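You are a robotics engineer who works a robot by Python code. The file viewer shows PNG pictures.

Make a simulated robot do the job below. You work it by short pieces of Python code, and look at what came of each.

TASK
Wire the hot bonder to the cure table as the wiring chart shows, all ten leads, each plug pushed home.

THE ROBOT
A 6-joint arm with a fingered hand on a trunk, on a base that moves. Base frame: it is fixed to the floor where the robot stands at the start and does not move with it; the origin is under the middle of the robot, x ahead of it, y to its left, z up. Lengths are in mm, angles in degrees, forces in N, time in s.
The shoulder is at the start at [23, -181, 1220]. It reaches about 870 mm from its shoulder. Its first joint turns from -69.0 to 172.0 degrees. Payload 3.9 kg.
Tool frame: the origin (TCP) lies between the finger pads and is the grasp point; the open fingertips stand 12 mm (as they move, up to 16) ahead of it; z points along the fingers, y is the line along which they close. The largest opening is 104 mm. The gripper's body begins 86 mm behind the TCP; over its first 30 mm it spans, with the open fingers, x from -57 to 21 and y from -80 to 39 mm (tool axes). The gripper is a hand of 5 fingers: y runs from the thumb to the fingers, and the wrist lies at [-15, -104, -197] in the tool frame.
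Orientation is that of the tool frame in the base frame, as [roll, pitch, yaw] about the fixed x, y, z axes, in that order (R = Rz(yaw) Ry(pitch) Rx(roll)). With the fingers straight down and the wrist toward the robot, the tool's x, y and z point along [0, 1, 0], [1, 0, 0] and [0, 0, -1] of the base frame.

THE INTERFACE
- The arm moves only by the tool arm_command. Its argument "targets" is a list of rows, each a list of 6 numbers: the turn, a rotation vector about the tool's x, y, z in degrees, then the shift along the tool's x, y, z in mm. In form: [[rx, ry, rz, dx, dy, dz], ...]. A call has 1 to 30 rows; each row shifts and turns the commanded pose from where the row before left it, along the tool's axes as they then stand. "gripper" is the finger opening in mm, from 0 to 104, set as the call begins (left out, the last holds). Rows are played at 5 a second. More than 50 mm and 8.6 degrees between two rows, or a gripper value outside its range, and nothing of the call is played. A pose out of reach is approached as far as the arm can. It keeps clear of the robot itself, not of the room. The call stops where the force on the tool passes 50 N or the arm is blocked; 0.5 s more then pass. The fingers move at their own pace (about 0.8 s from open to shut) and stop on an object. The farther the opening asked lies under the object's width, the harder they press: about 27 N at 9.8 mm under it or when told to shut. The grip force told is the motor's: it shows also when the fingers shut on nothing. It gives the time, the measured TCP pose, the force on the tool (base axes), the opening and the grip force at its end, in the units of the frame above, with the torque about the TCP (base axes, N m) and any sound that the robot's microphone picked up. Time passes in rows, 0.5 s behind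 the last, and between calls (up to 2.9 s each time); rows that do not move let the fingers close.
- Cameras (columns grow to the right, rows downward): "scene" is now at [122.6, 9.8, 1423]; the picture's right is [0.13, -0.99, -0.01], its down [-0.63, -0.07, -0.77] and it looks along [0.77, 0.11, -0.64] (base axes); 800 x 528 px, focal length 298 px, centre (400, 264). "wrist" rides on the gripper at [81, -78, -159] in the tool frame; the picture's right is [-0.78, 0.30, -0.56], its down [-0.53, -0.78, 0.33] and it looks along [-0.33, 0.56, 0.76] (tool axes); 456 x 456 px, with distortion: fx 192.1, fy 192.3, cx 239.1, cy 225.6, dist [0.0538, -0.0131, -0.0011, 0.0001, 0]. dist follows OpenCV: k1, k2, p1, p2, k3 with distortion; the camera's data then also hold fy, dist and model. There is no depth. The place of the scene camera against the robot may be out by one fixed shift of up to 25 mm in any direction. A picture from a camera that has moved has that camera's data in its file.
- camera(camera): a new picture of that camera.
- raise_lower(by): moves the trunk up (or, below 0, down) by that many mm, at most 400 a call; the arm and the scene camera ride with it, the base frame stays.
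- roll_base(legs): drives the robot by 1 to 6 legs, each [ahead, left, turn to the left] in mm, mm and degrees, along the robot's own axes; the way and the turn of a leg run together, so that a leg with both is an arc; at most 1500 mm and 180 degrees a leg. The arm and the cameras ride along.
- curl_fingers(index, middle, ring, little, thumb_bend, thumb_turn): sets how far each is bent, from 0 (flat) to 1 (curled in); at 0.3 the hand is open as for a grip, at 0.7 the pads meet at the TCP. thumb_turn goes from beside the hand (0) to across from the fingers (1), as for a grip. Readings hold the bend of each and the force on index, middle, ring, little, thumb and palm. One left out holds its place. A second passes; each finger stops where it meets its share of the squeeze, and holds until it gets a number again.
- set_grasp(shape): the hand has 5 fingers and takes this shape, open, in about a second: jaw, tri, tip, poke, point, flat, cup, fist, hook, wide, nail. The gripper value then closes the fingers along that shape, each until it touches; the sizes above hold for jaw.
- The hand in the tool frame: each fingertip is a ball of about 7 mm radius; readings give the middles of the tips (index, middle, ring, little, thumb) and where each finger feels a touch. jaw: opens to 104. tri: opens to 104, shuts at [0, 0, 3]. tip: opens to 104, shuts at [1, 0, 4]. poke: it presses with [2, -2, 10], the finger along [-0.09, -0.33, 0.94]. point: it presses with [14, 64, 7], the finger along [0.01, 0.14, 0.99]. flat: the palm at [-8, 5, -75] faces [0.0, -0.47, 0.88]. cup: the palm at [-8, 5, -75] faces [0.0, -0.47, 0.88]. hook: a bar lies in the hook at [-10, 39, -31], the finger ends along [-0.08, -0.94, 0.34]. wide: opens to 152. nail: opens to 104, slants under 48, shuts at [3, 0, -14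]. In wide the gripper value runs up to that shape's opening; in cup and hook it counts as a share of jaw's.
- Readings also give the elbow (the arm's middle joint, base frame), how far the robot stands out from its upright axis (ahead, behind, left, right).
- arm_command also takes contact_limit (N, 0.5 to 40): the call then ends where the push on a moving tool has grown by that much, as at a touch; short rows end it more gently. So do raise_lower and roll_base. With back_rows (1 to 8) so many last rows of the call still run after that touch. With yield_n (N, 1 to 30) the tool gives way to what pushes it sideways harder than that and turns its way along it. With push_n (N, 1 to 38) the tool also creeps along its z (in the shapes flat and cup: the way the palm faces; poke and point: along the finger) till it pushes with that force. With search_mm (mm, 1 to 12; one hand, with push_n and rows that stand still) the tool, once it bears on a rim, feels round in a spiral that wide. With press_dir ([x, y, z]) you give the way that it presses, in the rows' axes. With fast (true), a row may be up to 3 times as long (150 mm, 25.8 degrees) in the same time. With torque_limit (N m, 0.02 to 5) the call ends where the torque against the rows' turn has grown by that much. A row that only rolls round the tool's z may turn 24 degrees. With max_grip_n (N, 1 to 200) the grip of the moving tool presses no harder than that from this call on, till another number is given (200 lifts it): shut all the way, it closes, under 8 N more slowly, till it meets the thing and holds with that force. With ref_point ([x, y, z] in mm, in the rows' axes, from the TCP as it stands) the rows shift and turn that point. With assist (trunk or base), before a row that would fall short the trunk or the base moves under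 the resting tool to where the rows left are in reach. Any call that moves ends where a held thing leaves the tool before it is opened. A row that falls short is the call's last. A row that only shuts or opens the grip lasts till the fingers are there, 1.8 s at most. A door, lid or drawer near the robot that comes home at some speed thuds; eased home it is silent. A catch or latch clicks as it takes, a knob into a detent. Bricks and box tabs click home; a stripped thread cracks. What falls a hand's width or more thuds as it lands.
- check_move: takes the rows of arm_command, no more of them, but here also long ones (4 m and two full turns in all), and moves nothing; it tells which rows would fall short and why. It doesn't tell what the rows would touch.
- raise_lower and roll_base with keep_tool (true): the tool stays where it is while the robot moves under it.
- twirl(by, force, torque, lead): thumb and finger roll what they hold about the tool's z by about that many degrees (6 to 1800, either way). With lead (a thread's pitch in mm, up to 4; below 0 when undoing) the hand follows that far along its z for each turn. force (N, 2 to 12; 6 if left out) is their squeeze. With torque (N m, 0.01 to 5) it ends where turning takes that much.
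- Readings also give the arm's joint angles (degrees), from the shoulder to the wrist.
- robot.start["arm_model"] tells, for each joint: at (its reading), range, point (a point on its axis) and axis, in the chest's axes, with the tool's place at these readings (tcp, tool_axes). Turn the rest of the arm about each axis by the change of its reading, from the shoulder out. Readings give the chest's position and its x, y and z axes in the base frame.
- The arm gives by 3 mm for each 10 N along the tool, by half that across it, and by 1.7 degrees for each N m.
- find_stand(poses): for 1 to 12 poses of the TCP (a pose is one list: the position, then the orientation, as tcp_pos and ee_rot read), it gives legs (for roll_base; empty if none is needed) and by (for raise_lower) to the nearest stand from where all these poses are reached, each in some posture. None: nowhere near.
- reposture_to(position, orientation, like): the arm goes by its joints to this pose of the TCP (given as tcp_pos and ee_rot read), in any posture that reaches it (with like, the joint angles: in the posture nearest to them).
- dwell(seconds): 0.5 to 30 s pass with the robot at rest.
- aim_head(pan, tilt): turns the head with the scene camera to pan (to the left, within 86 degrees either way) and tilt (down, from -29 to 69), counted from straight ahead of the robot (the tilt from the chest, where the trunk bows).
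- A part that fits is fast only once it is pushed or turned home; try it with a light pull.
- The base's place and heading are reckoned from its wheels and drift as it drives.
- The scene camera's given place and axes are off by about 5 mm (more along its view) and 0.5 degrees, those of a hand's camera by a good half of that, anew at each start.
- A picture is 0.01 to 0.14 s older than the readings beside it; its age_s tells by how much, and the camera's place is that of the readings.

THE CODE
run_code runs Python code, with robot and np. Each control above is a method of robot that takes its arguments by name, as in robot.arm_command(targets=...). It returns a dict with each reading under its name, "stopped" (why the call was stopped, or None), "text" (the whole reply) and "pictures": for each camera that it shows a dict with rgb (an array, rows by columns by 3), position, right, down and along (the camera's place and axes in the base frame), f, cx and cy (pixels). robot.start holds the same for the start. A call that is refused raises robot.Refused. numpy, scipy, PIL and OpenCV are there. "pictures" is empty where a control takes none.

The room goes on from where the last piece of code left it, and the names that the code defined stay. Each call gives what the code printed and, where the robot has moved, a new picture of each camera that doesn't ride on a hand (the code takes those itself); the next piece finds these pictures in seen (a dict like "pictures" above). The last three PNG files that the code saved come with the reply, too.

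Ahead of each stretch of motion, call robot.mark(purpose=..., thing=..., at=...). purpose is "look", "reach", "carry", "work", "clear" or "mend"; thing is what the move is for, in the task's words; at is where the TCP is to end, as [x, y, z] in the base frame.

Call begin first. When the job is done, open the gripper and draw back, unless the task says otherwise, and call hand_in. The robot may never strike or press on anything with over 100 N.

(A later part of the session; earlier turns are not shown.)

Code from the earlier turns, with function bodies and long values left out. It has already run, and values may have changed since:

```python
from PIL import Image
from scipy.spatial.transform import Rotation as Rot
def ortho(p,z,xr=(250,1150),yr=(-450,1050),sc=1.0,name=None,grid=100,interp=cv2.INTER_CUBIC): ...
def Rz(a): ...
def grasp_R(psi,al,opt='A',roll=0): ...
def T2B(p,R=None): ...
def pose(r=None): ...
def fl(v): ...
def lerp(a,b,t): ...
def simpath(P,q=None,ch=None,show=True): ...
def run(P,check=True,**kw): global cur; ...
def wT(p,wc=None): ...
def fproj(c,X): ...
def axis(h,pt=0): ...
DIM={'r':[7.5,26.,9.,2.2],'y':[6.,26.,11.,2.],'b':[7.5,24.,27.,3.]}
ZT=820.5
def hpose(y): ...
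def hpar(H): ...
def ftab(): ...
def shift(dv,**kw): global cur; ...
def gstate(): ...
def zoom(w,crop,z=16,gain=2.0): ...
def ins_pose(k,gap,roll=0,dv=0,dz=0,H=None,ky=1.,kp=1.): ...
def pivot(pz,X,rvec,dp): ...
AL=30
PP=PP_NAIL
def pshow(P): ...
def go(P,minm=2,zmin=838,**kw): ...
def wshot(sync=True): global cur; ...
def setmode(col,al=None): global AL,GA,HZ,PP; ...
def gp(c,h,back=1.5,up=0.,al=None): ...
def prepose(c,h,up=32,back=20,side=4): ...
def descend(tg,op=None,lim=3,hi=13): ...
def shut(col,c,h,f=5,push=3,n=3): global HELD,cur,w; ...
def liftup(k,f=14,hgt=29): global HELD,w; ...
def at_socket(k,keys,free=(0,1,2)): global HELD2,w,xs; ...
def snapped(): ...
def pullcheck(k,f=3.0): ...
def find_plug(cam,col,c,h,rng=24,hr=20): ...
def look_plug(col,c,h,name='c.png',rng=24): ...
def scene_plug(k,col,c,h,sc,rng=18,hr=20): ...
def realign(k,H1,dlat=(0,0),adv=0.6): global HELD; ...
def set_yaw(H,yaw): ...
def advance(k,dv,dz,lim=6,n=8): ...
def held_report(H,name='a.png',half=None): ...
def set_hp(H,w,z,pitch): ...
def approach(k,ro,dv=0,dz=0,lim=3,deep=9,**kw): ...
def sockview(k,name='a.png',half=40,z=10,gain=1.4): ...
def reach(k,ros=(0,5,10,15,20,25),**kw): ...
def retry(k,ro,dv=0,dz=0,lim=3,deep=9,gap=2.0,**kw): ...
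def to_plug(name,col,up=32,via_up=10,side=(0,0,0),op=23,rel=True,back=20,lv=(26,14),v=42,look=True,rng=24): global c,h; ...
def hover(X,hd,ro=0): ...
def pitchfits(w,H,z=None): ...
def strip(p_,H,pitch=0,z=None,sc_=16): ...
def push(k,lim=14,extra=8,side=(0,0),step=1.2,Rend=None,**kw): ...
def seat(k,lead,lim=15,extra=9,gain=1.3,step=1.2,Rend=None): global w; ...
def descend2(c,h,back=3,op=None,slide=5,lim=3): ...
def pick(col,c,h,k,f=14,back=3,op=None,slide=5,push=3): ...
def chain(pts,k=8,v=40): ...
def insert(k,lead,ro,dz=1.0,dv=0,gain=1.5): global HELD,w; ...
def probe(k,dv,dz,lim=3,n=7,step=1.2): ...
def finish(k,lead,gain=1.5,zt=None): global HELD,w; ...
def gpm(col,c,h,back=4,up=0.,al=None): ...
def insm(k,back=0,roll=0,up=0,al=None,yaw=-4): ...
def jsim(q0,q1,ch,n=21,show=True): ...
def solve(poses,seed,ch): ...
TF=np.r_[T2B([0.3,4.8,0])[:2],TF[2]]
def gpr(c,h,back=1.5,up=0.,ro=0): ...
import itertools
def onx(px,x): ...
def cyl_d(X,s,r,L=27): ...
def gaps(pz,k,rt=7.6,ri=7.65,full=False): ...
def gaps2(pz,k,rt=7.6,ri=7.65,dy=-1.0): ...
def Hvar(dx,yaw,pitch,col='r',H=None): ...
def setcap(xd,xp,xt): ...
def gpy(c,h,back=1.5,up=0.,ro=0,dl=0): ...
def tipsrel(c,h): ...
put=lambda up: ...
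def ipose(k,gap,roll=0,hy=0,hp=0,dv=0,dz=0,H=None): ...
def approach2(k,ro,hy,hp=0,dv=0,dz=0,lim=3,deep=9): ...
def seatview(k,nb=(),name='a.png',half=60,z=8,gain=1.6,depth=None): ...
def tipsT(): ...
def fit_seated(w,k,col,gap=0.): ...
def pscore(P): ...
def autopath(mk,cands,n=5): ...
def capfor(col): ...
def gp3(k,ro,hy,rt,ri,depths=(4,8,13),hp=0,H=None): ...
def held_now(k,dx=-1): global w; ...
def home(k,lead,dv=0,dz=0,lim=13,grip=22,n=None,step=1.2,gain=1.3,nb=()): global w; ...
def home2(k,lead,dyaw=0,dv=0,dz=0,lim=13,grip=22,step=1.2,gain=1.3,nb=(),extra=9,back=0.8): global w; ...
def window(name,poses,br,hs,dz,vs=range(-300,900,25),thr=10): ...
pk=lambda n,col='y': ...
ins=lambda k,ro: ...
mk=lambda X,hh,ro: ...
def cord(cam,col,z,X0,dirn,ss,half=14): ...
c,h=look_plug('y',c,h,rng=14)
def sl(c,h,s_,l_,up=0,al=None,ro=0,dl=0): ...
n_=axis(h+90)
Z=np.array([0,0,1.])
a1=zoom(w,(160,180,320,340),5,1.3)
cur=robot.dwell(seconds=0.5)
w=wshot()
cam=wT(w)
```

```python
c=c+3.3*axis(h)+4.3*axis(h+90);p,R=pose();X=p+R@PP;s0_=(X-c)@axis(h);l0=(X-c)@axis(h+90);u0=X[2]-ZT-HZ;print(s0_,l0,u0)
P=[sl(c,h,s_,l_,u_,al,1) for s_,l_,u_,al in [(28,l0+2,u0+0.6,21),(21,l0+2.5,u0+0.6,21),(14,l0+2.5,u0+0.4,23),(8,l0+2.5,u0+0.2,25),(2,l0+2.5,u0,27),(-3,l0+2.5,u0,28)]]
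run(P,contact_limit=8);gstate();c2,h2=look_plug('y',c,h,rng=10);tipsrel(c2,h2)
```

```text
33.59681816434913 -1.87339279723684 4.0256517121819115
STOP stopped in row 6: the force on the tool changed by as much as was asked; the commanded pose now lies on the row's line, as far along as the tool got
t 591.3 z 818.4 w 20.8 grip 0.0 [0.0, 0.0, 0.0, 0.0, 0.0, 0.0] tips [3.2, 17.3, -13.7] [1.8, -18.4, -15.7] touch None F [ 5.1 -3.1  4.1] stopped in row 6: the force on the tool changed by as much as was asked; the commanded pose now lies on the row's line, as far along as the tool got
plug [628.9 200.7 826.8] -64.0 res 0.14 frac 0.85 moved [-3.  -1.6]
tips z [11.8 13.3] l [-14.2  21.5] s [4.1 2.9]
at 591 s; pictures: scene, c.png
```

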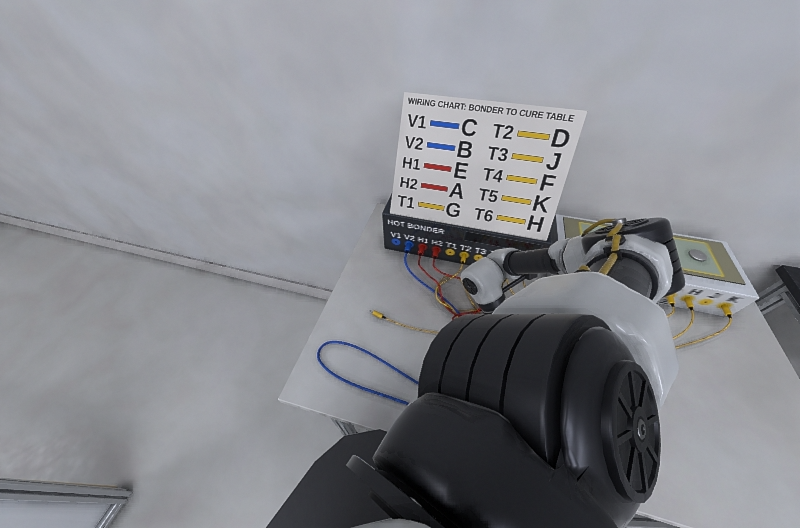

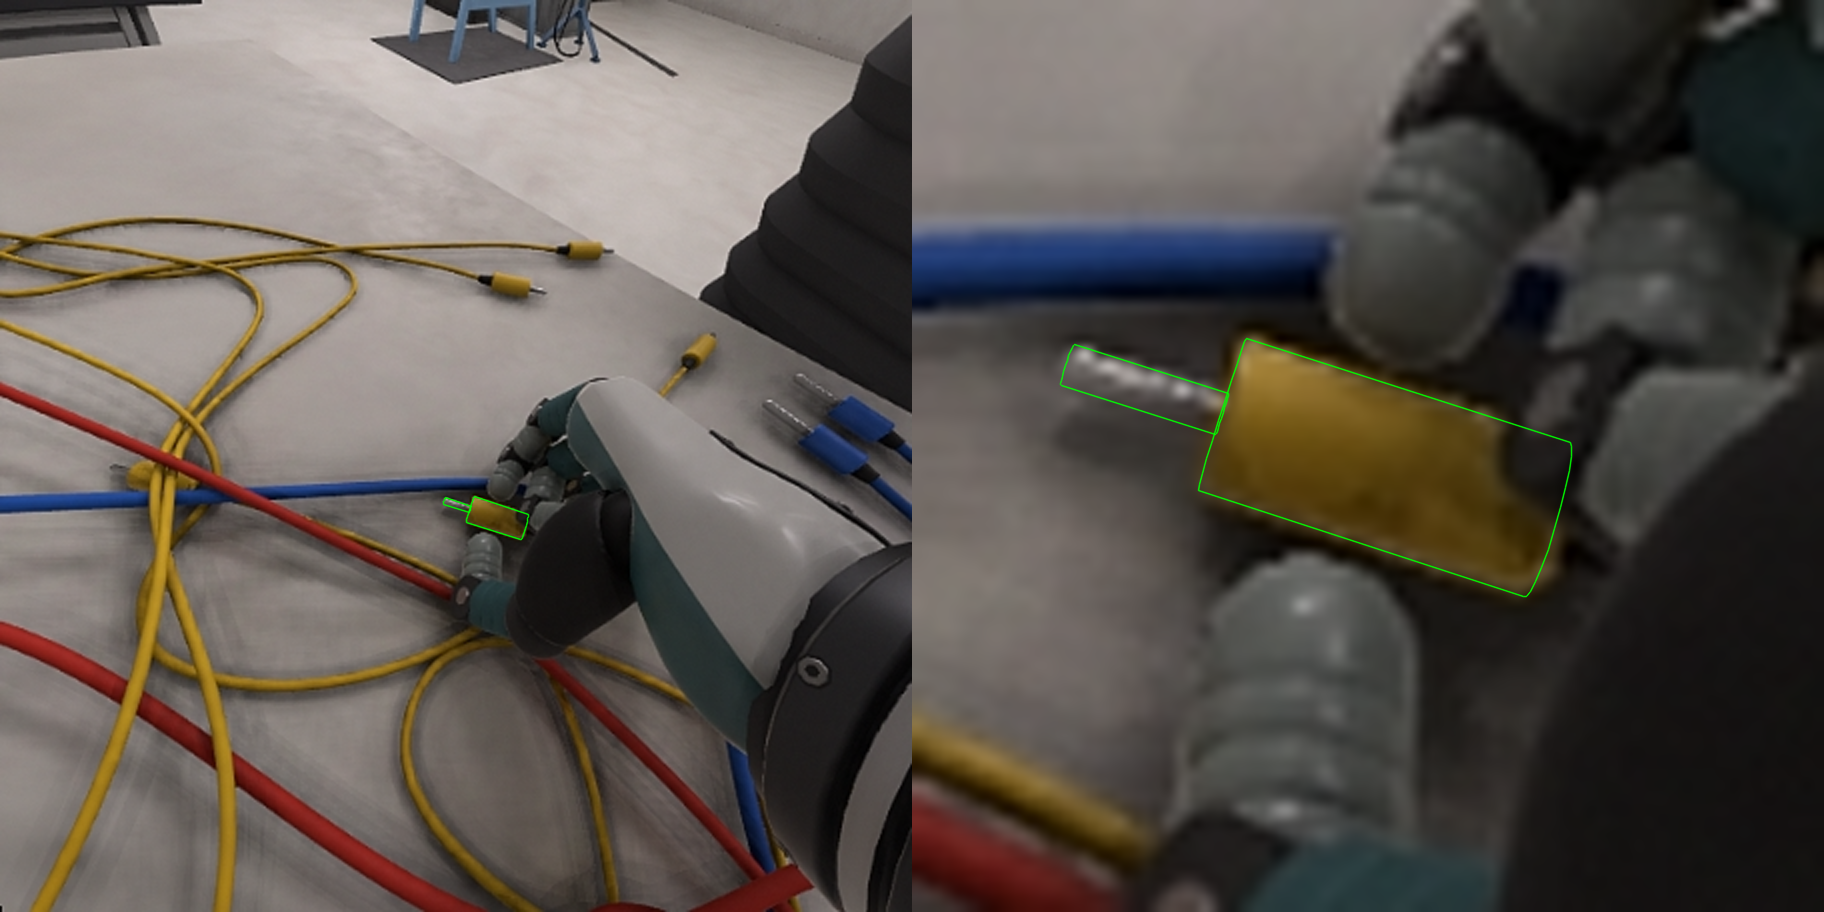

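```python
c,h=c2,h2
F=ftab();M=Rz(TF[2]).T@np.array(cur['moment'])*1000;B_=np.array([axis(h),axis(h+90),[0,0,1]]);print('F s,l,z',(B_@F).round(1),'M',(B_@M).round(),'tcp',(B_@(pose()[0]-c)).round(1))
cam=wT(w:=wshot());print('blue',((cord(cam,'b',ZT+3.2,c[:2]-18*axis(h+90)[:2],h,[14,20,30,45],14)-c)@axis(h+90)).round(1))
ortho(cam,ZT+5,(540,800),(20,340),3.5,'a.png',50)
```

```text
F s,l,z [5.  3.2 4.1] M [-53. 187.  70.] tcp [ 8.1  3.1 -8. ]
blue [-17.3 -15.2 -11.1  -5.3]
at 591 s; pictures: a.png
```

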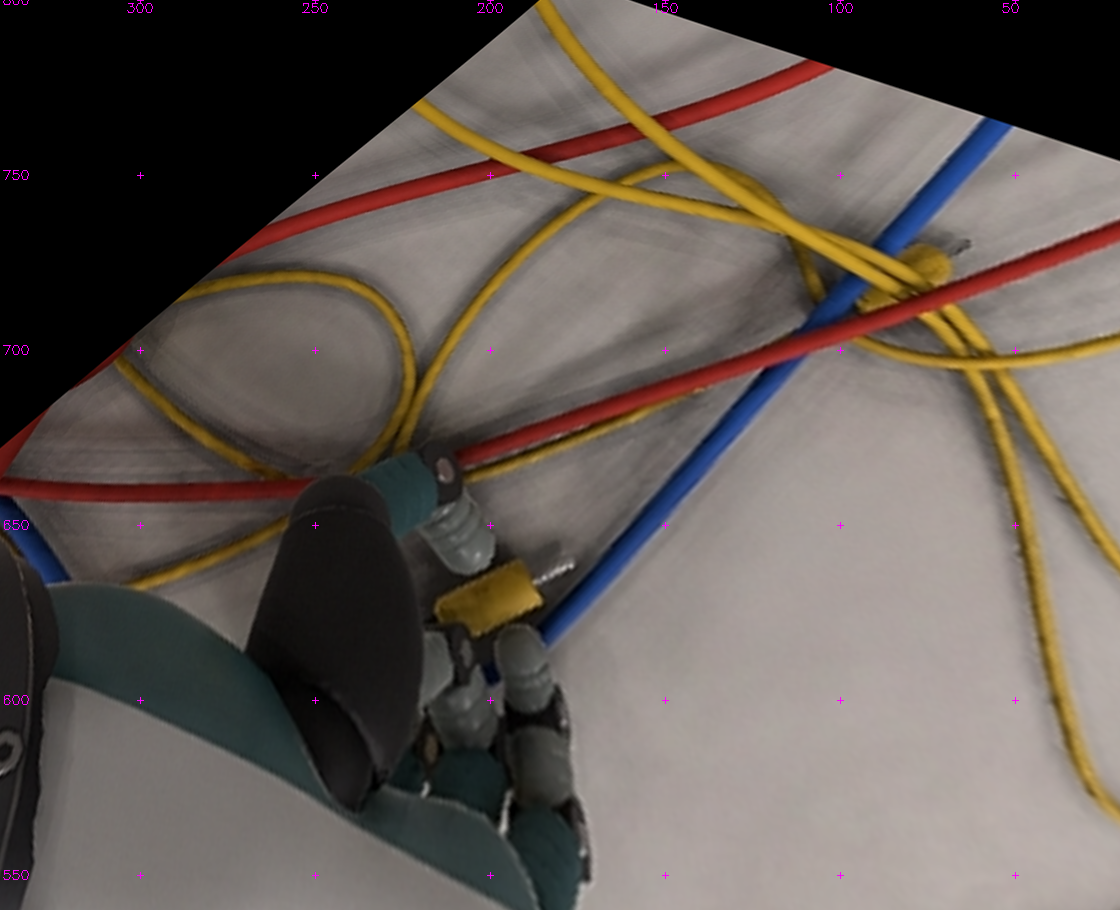

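```python
a=pose();X=tipsT()[0];n_=axis(h+90)
P=[pivot(a,X,n_*6.0*f,n_*3.0*f+axis(h)*1.0*f-Z*2.0*f) for f in (0.33,0.67,1)]
simpath(P);run(P);gstate();c,h=look_plug('y',c,h,rng=8);tipsrel(c,h)
F=ftab();M=Rz(TF[2]).T@np.array(cur['moment'])*1000;B_=np.array([axis(h),axis(h+90),[0,0,1]]);print('F s,l,z',(B_@F).round(1),'M',(B_@M).round(),'tcp',(B_@(pose()[0]-c)).round(1))
```

```text
{'n': 3, 'err': np.float64(0.0), 'margin': [18.0, 79.0, 68.0, 63.0, 31.0, 141.0], 'clear': 49, 'sigma': 45, 'step': 3, 'zmin': 816, 'qend': [-48.0, 68.0, 70.0, -96.0, 80.0, 27.0]}
t 592.3 z 816.4 w 20.2 grip 0.0 [0.0, 0.0, 0.0, 0.0, 0.0, 0.0] tips [3.2, 17.3, -13.7] [1.7, -16.8, -14.8] touch None F [ 2.9 -5.6 11.3] None
plug [629.7 203.3 826.8] -64.2 res 0.08 frac 0.82 moved [0.7 2.6]
tips z [ 9.5 10.3] l [-14.   20.1] s [5.5 4.9]
F s,l,z [ 6.3  0.1 11.3] M [-240.   55.  160.] tcp [  8.2   3.3 -10.5]
at 592 s; pictures: scene, c.png
```

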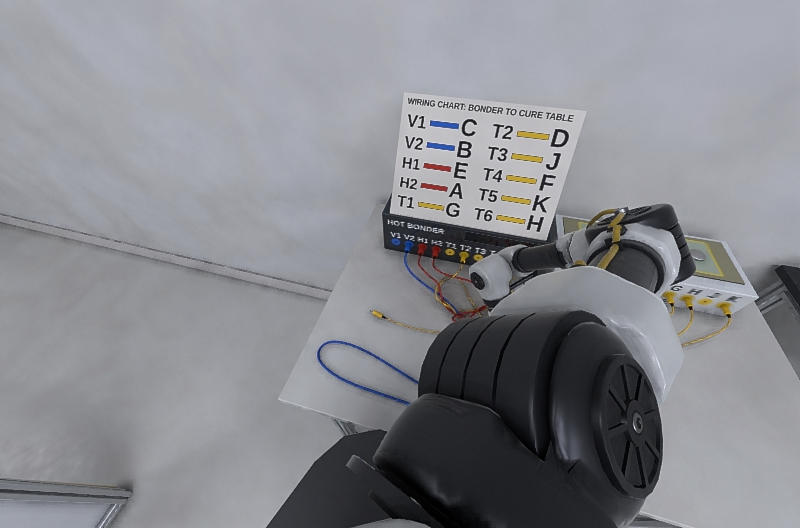

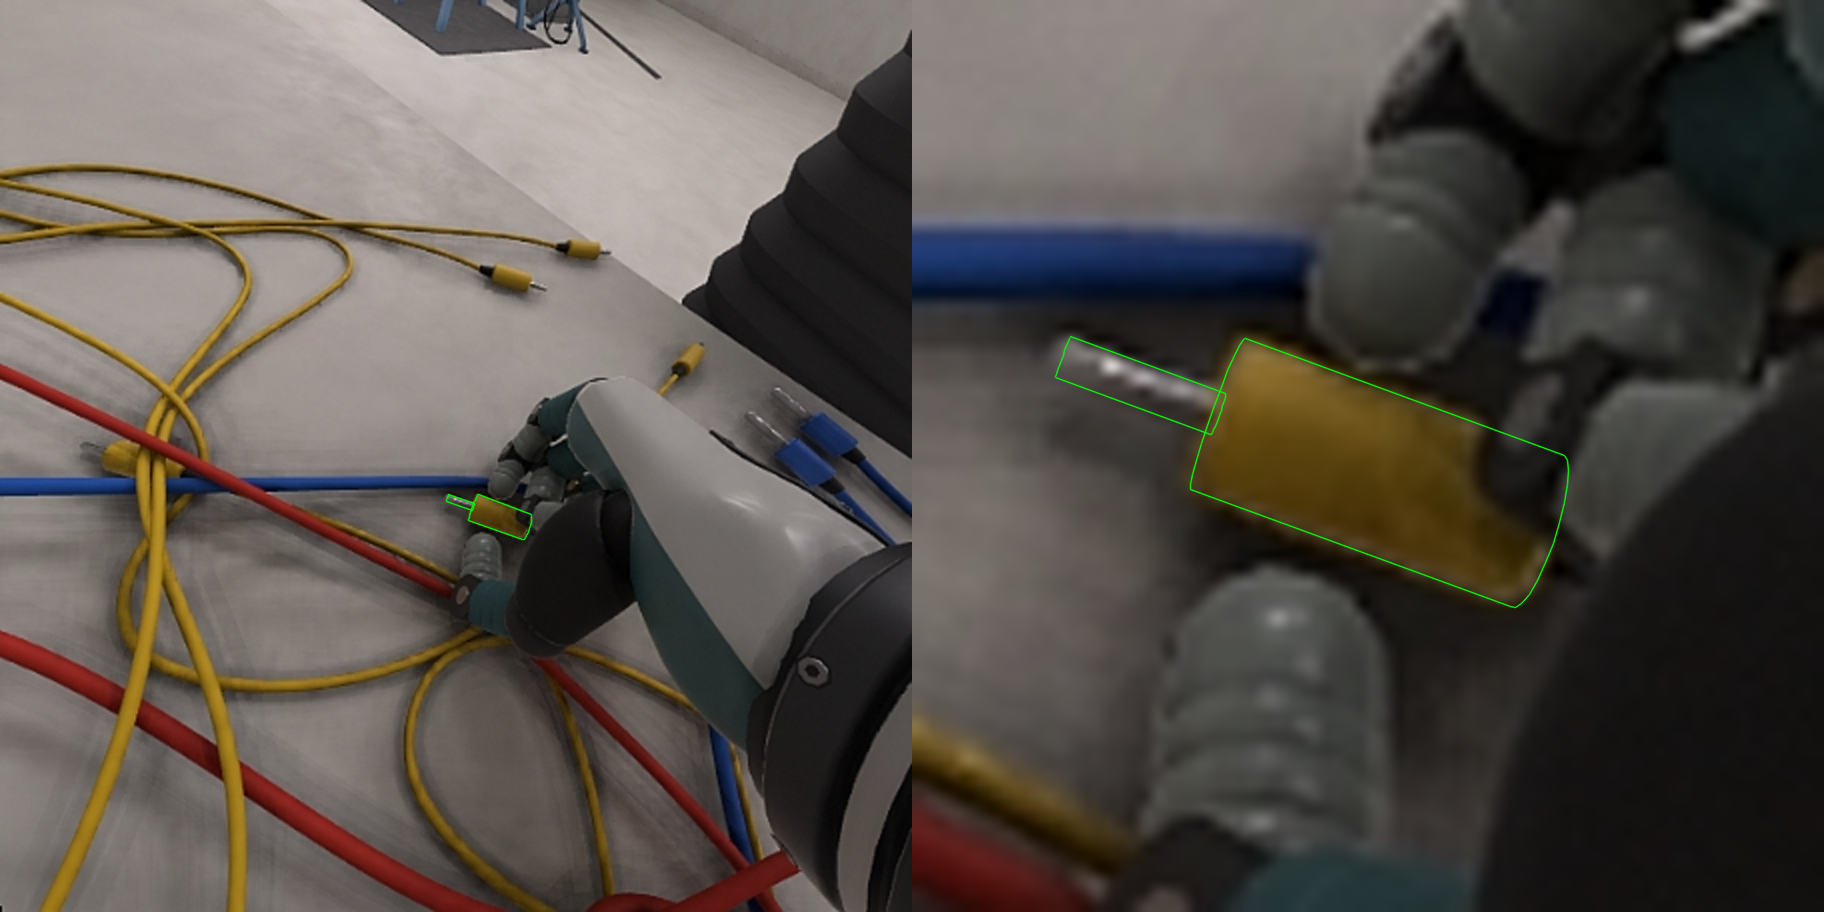

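```python
shift([0.8*Z-1.5*n_+1.0*axis(h),[0,0,0],[0,0,0]],gripper=0,max_grip_n=8);gstate()
p,R=pose();H=dict(col='y',c=R.T@(c-p),a=R.T@axis(h));y=hpar(H);print('expected',y.round(1));y[1]=1.5;H['c'],H['a']=hpose(y)
HELD,w=held_report(H,'b.png');tipsrel(c,h)
```

```text
t 593.4 z 816.7 w 9.0 grip 7.8 [5.6, 0.0, 0.0, 0.0, 5.7, 0.0] tips [3.9, 10.0, -13.5] [3.7, -12.6, -15.2] touch [[-0.6, 3.9, -9.5], None, None, None, [0.7, -8.3, -11.4]] F [ 0.4 -2.3  5.3] None
expected [-7.8 -1.7  9.3  2.3  6.6]
held [-9.   1.5  9.3  3.5  6.6] 0.13 | pitch free [-9.   1.5  9.3  4.3  8.3] 0.14 | contacts mid [-4.9  2.2  9.3]
tips z [10.7 12.5] l [-7.4 15.2] s [6.5 6.6]
at 593 s; pictures: scene, b.png
```

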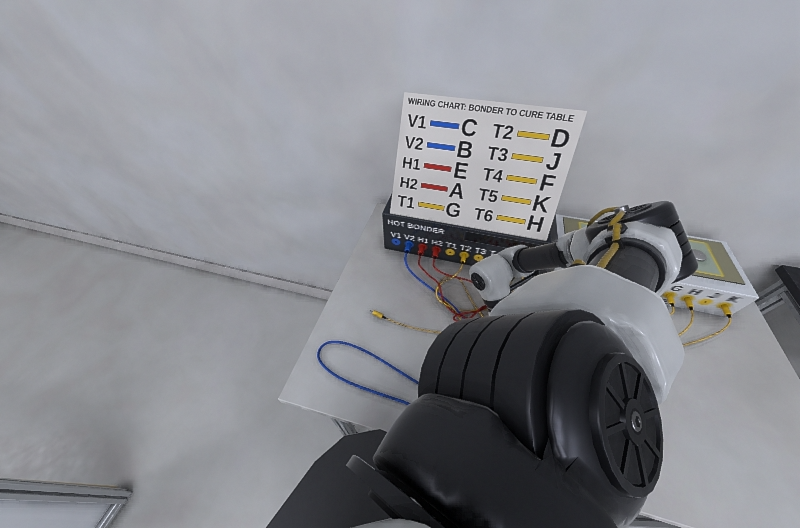

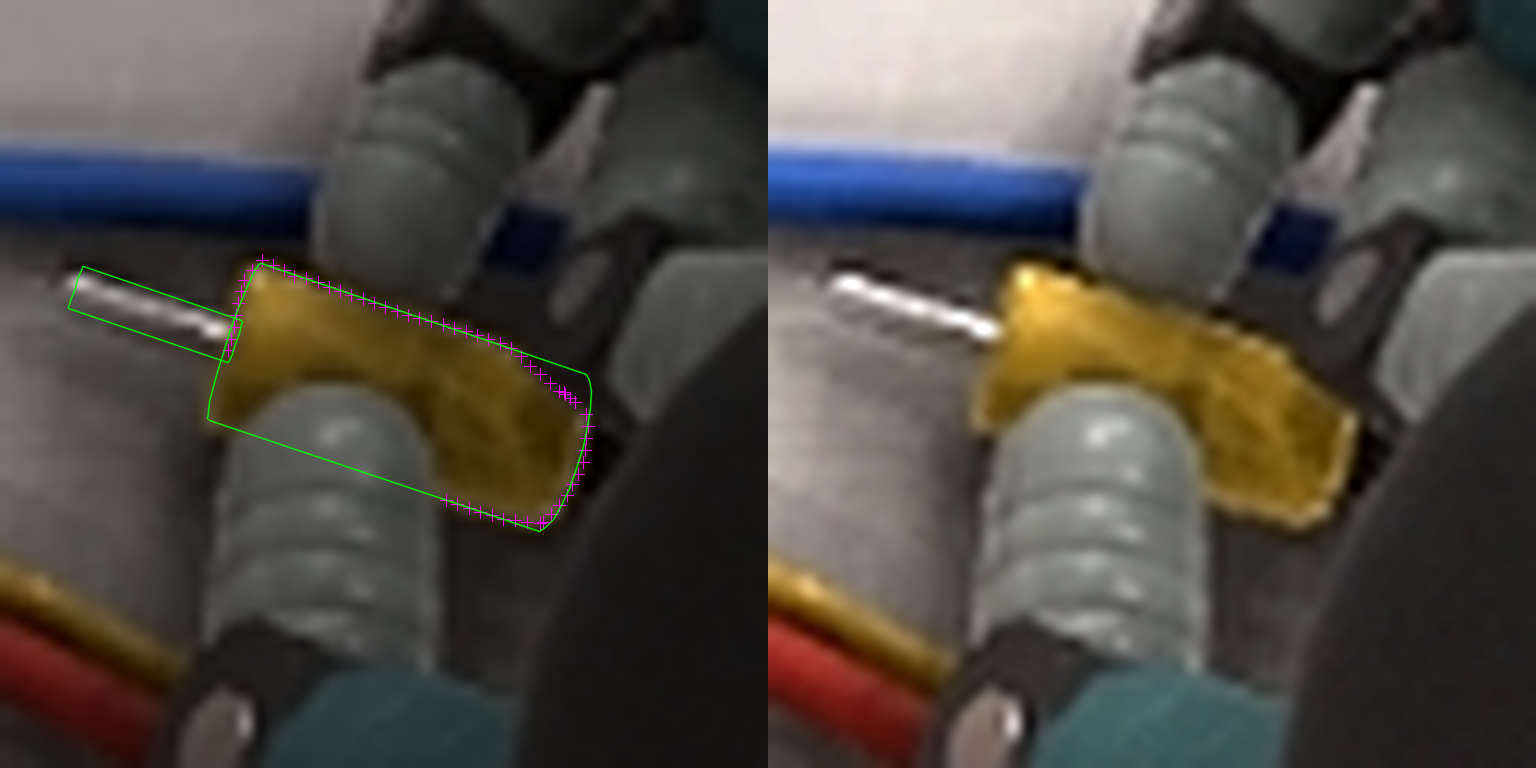

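```python
def putpose(X,hd,up=0,ro=0,H=None):
    H=H or HELD;y=hpar(H);R=Rz(hd)@Rot.from_euler('x',ro,degrees=True).as_matrix()@Rot.from_euler('y',y[4],degrees=True).as_matrix()@Rz(-y[3])@grasp_R(0,AL)
    return (np.array([X[0],X[1],ZT+DIM[H['col']][0]+up])-R@H['c'],R)
a=pose()
for X,hd in [((560,170),-90),((555,265),-100),((560,180),-80),((550,275),-90)]:
    P=chain([a,(a[0]+[0,0,12],a[1]),putpose(X,hd,12),putpose(X,hd,4)],k=4,v=22);Q,inf=simpath(P+[gpy(np.array(X),hd,8,0),gpy(np.array(X),hd,8,30)],show=False);print(X,hd,inf['margin'],inf['sigma'],inf['err'])
```

```text
(560, 170) -90 [-7.0, 68.0, 64.0, 75.0, 39.0, 127.0] 17 0.0
(555, 265) -100 [11.0, 75.0, 66.0, 74.0, 28.0, 112.0] 36 0.0
(560, 180) -80 [-4.0, 69.0, 60.0, 71.0, 36.0, 126.0] 22 0.0
(550, 275) -90 [14.0, 75.0, 63.0, 67.0, 23.0, 112.0] 37 0.0
at 593 s; pictures: none, as the robot has not moved
```

```python
Xp,hp_=(542,270),-100
robot.mark(purpose='mend',thing='yellow plug, move it to free table for a proper grip',at=fl(T2B(putpose(Xp,hp_)[0])))
shift([[0,0,4],[0,0,5],[0,0,5]]);gstate()
if cur['width']>4 and cur['gripper_force']>1.5:
    a=pose();P=chain([a,putpose((580,235),-85,15),putpose(Xp,hp_,12),putpose(Xp,hp_,6)],k=4,v=24);go(P,zmin=825);gstate()
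HELD,w=held_report(HELD);Image.fromarray(w['rgb']).resize((912,912),Image.LANCZOS).save('b.png')
```

```text
t 594.5 z 829.5 w 5.7 grip 8.3 [6.7, 0.1, 0.0, 0.0, 6.7, 0.1] tips [4.1, 8.8, -13.7] [3.7, -12.6, -15.2] touch [[0.1, 3.6, -8.3], None, None, None, [1.3, -7.6, -8.7]] F [ 0.8 -0.1  0.1] None
{'n': 7, 'err': np.float64(0.0), 'margin': [9.0, 74.0, 64.0, 77.0, 40.0, 118.0], 'clear': 58, 'sigma': 33, 'step': 5, 'zmin': 823, 'qend': [-54.0, 67.0, 79.0, -71.0, 70.0, 54.0]}
t 596.3 z 822.6 w 5.2 grip 8.0 [6.4, 0.1, 0.0, 0.0, 6.8, 0.0] tips [4.1, 8.8, -13.7] [3.7, -12.6, -15.2] touch [[-0.1, 4.4, -7.4], None, None, None, [-0.8, -8.4, -7.9]] F [-0.1  0.3  0.5] None
held [-7.6  3.1  9.3  1.3  6.6] 0.06 | pitch free [-7.6  3.1  9.3  0.9  5.9] 0.06 | contacts mid [-4.   2.   6.5]
at 597 s; pictures: scene, a.png, b.png
```

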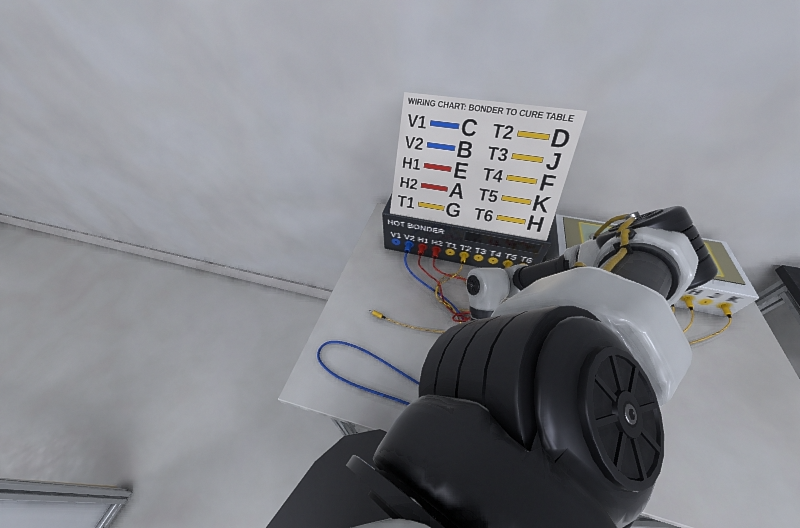

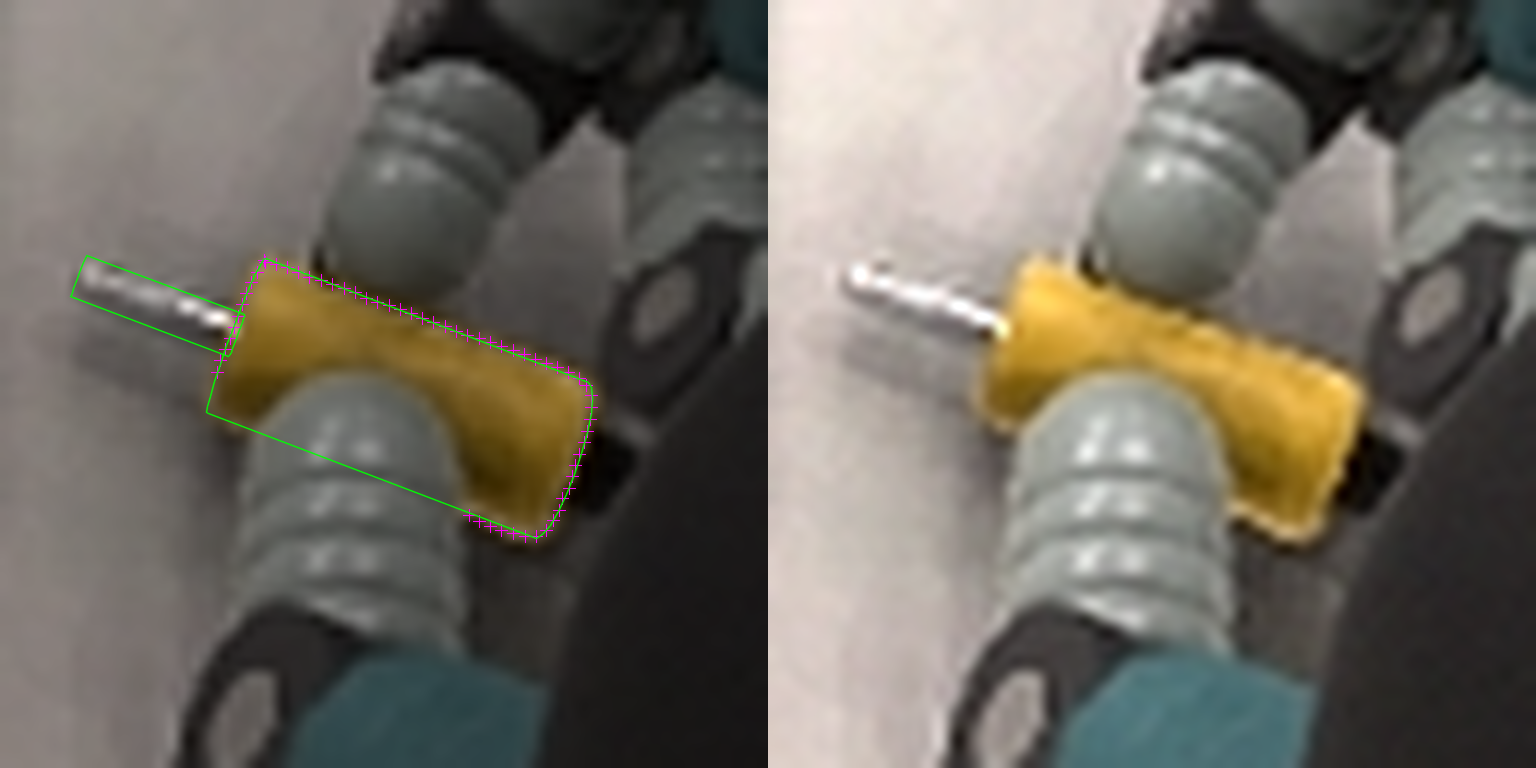

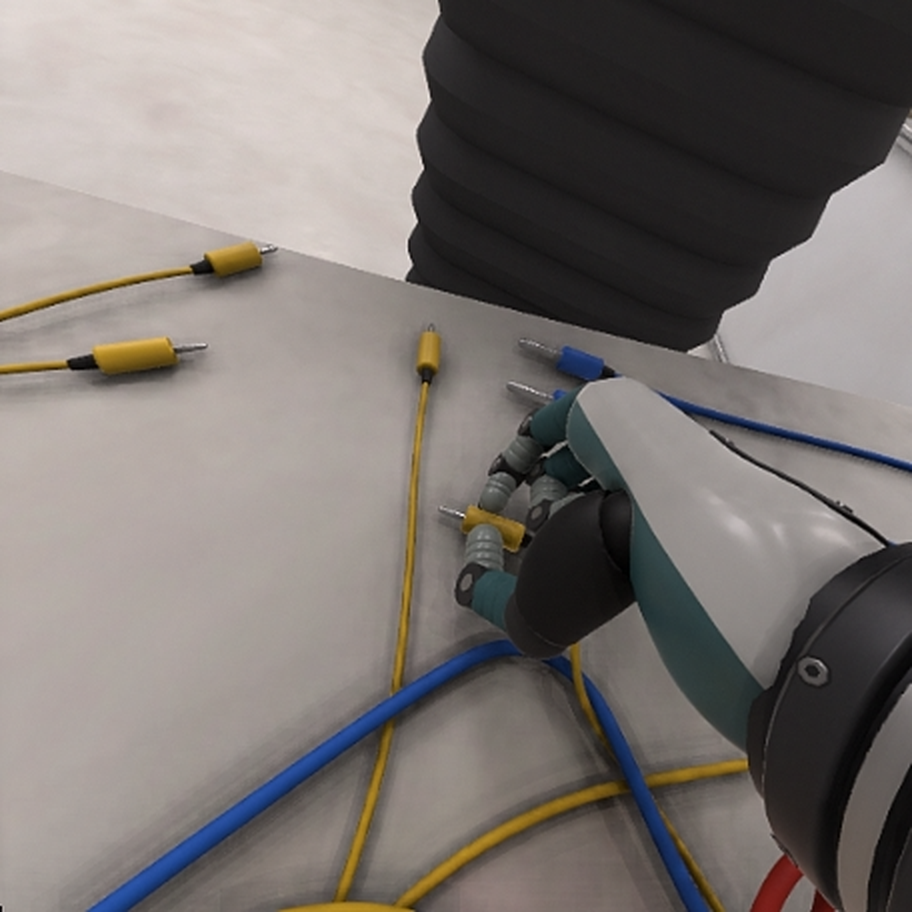

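```python
shift([[0,0,-1.5]]*6,contact_limit=2);gstate();p,R=pose();c=p+R@HELD['c'];print(c.round(1));c[2]=ZT+6.3;h=hp_
cur=robot.arm_command(targets=[[0]*6],gripper=19)
a=pose();run([(a[0]+[0,0,7],a[1]),lerp((a[0]+[0,0,12],a[1]),gpy(c,h,9,15,0,0),0.5),gpy(c,h,9,15,0,0)])
c,h=look_plug('y',c,h,rng=14);tipsrel(c,h)
```

```text
t 599.2 z 818.4 w 6.2 grip 5.8 [4.6, 0.0, 0.1, 0.0, 4.3, 0.0] tips [4.1, 8.8, -13.7] [3.7, -12.6, -15.2] touch [[1.7, 3.4, -8.0], None, None, None, [-0.6, -7.8, -8.1]] F [-0.3 -0.   1.9] stopped in row 5: the force on the tool changed by as much as was asked; the commanded pose now lies on the row's line, as far along as the tool got
[543.5 268.8 828.4]
plug [536.2 258.8 826.8] -123.3 res 0.14 frac 1.0 moved [ -7.3 -10. ]
tips z [20.4 21.1] l [-17.2  14.2] s [ -9.7 -23.7]
at 602 s; pictures: scene, c.png
```

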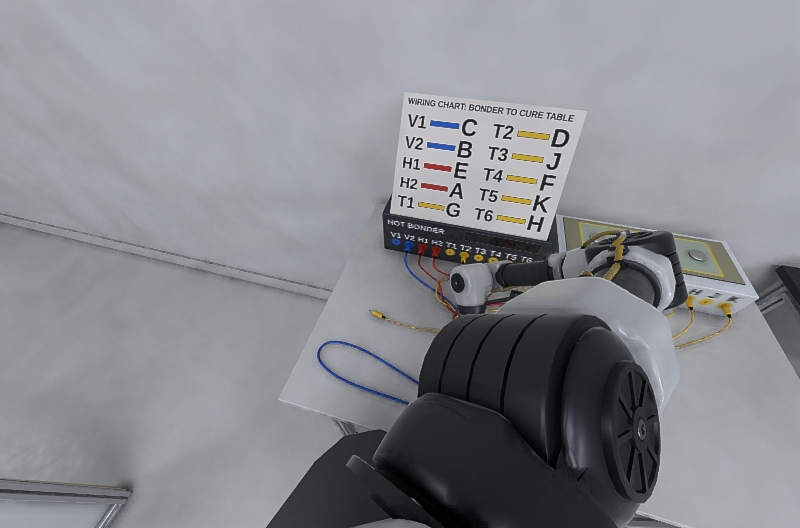

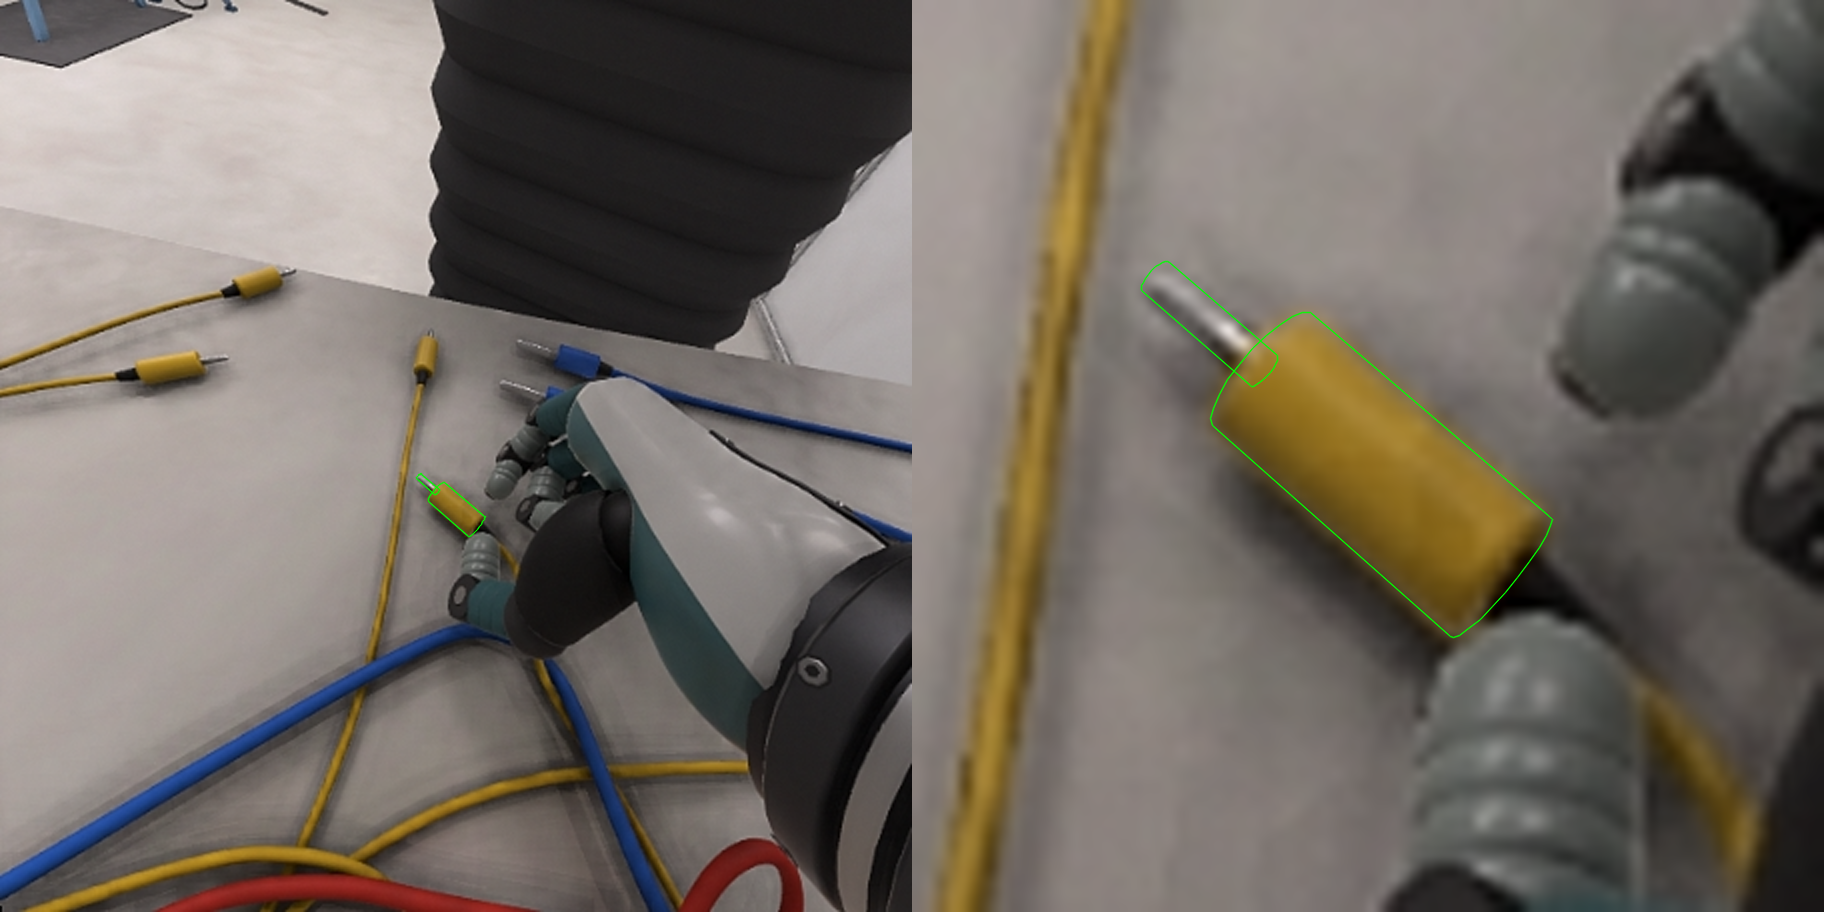

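```python
robot.mark(purpose='reach',thing='yellow lead plug',at=fl(T2B(gp(c,h)[0])))
a=pose();run([lerp(a,gp(c,h,12,16),f) for f in (0.33,0.67,1)])
e=descend2(c,h,7.5,slide=2)
if abs(e[2])<2.3 and np.linalg.norm(e[:2])<3.5:
    shut('y',c,h);tipsrel(c,h)
    if cur['gripper_force']>3.5 and cur['width']>5: liftup('T4',14)
```

```text
STOP stopped in row 7: the force on the tool changed by as much as was asked; the commanded pose now lies on the row's line, as far along as the tool got
down: err (array([-0.4, -0.5, -0.1]), array([ 0.3, -0.3,  0.3])) tips z [827.2 827.6] [[-3.4, 20.0, -8.0], None, None, None, [-1.4, -19.7, -8.4]] [0.8 0.4 1.6]
t 606.7 z 812.8 w 9.4 grip 3.5 [3.8, 0.0, 0.1, 0.0, 2.7, 0.0] tips [3.2, 9.6, -14.4] [2.6, -12.6, -15.2] touch [[0.2, 8.8, -12.1], None, None, None, [2.3, -7.2, -14.9]] F [-0.1  0.1  2.1] None
expected [ 1.7  0.4 14.  -0.3  0.4]
held [ 0.3  1.1 14.   0.5  0.4] 0.07 | pitch free [ 0.4  1.1 14.   0.9  1.4] 0.07 | contacts mid [-5.2 -0.8 12.5]
tips z [8.1 8.5] l [-8.7 13.5] s [-5.9 -6.8]
at 607 s; pictures: scene, b.png
```

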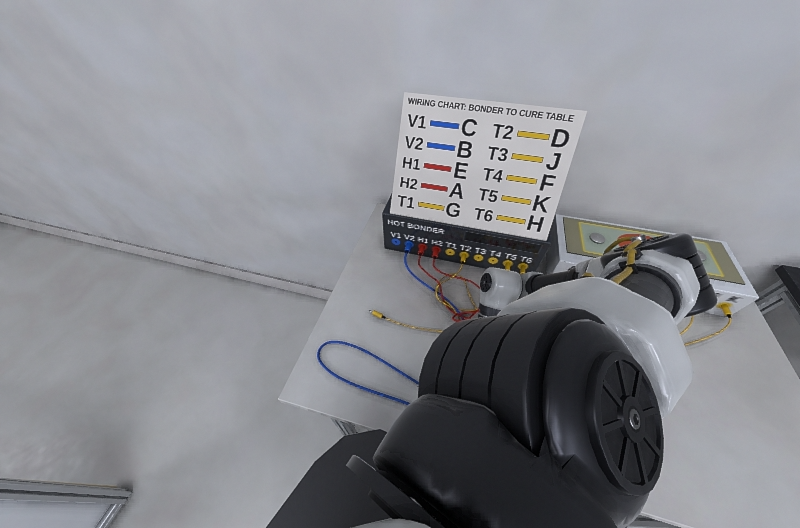

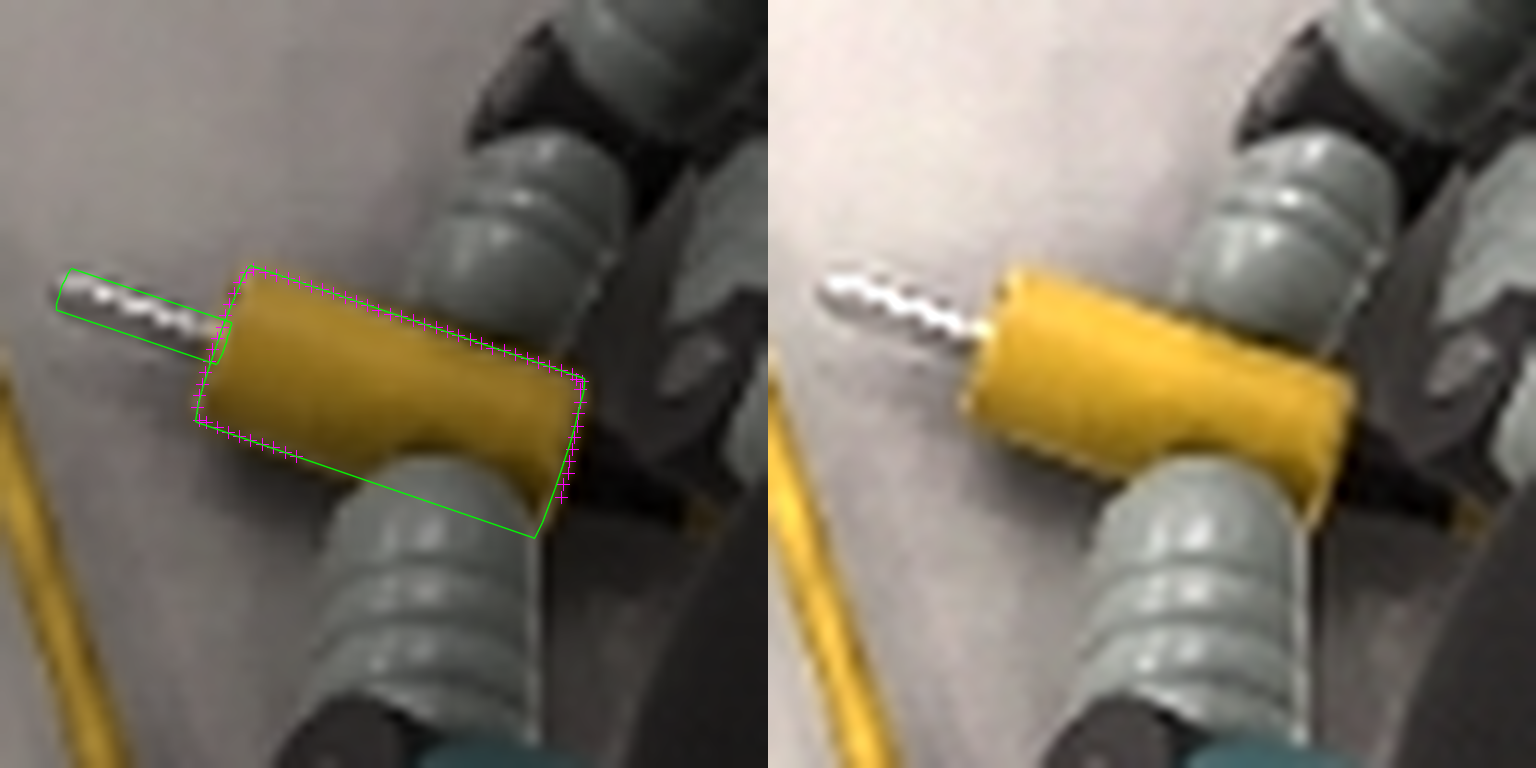

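```python
liftup('T4',14)
for ro in (-8,-4,0,4): print(ro,gp3('T4',ro,-3,6.3,6.3))
reach('T4',(-8,-4,0,4))
ROLL=-3;t=ins_pose('T4',26,ROLL);a=pose()
mk=lambda X1,h1,r1,X2,h2,r2:chain([a,hover(X1,h1,r1),hover(X2,h2,r2),t],v=42,k=6)
P=autopath(mk,itertools.product([(610,225,882),(610,250,882)],(-75,),(0,6),[(720,255,885),(740,275,880)],(-30,-15),(0,5)));pshow(P)
```

```text
t 608.6 z 842.3 w 6.7 grip 6.6 [4.7, 0.0, 0.0, 0.0, 4.5, 0.1] tips [3.9, 9.2, -14.0] [2.9, -13.4, -14.7] touch [[3.4, 4.8, -13.0], None, None, None, [1.6, -8.0, -13.2]] F [ 0.1 -0.3 -0.8] None
held [ 0.6  2.  14.  -1.5  0.4] 0.08 | pitch free [ 0.7  2.  14.  -0.9  1.9] 0.08 | contacts mid [-3.9  1.6 12.7]
-8 [(-4.3, 9.7), (-7.8, 9.0), (-9.3, 8.9)]
-4 [(-4.1, 8.2), (-7.4, 7.3), (-7.9, 7.2)]
0 [(-3.5, 6.7), (-6.3, 5.5), (-6.7, 5.2)]
4 [(-2.5, 5.1), (-4.7, 3.7), (-5.0, 3.2)]
-8 [-18.0, 64.0, 66.0, -156.0, 85.0, -23.0] m 8.0 E [0. 0. 0.] cl [32. 19. 11.] sg [61. 62. 62.]
-4 [-22.0, 66.0, 67.0, -150.0, 80.0, -21.0] m 14.0 E [0. 0. 0.] cl [35. 22. 14.] sg [58. 59. 60.]
0 [-26.0, 69.0, 67.0, -144.0, 75.0, -18.0] m 20.0 E [0. 0. 0.] cl [38. 25. 18.] sg [54. 55. 56.]
4 [-31.0, 72.0, 68.0, -139.0, 70.0, -15.0] m 25.0 E [0. 0. 0.] cl [41. 28. 20.] sg [48. 51. 53.]
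((610, 250, 882), -75, 0, (720, 255, 885), -30, 0) 18 [4.0, 71.0, 63.0, 19.0, 24.0, 112.0] sg 26 cl 55 err 0.0 step 8
((610, 250, 882), -75, 0, (720, 255, 885), -15, 0) 18 [4.0, 65.0, 55.0, 19.0, 26.0, 112.0] sg 26 cl 55 err 0.0 step 13
((610, 250, 882), -75, 0, (740, 275, 880), -30, 0) 18 [4.0, 71.0, 64.0, 19.0, 19.0, 112.0] sg 26 cl 55 err 0.0 step 9
((610, 250, 882), -75, 0, (740, 275, 880), -30, 5) 18 [4.0, 71.0, 64.0, 19.0, 25.0, 112.0] sg 26 cl 55 err 0.0 step 7
((610, 250, 882), -75, 0, (740, 275, 880), -15, 0) 18 [4.0, 71.0, 59.0, 19.0, 21.0, 112.0] sg 26 cl 55 err 0.0 step 9
[[547, 264, 858], [558, 262, 862], [568, 259, 866], [579, 257, 870], [590, 255, 875], [601, 252, 879], [614, 250, 882], [631, 251, 883], [650, 252, 883], [668, 253, 884], [687, 254, 884], [705, 254, 885], [724, 257, 884], [743, 264, 879], [761, 272, 875], [780, 280, 870], [794, 286, 867], [799, 288, 865]]
at 609 s; pictures: scene, a.png
```

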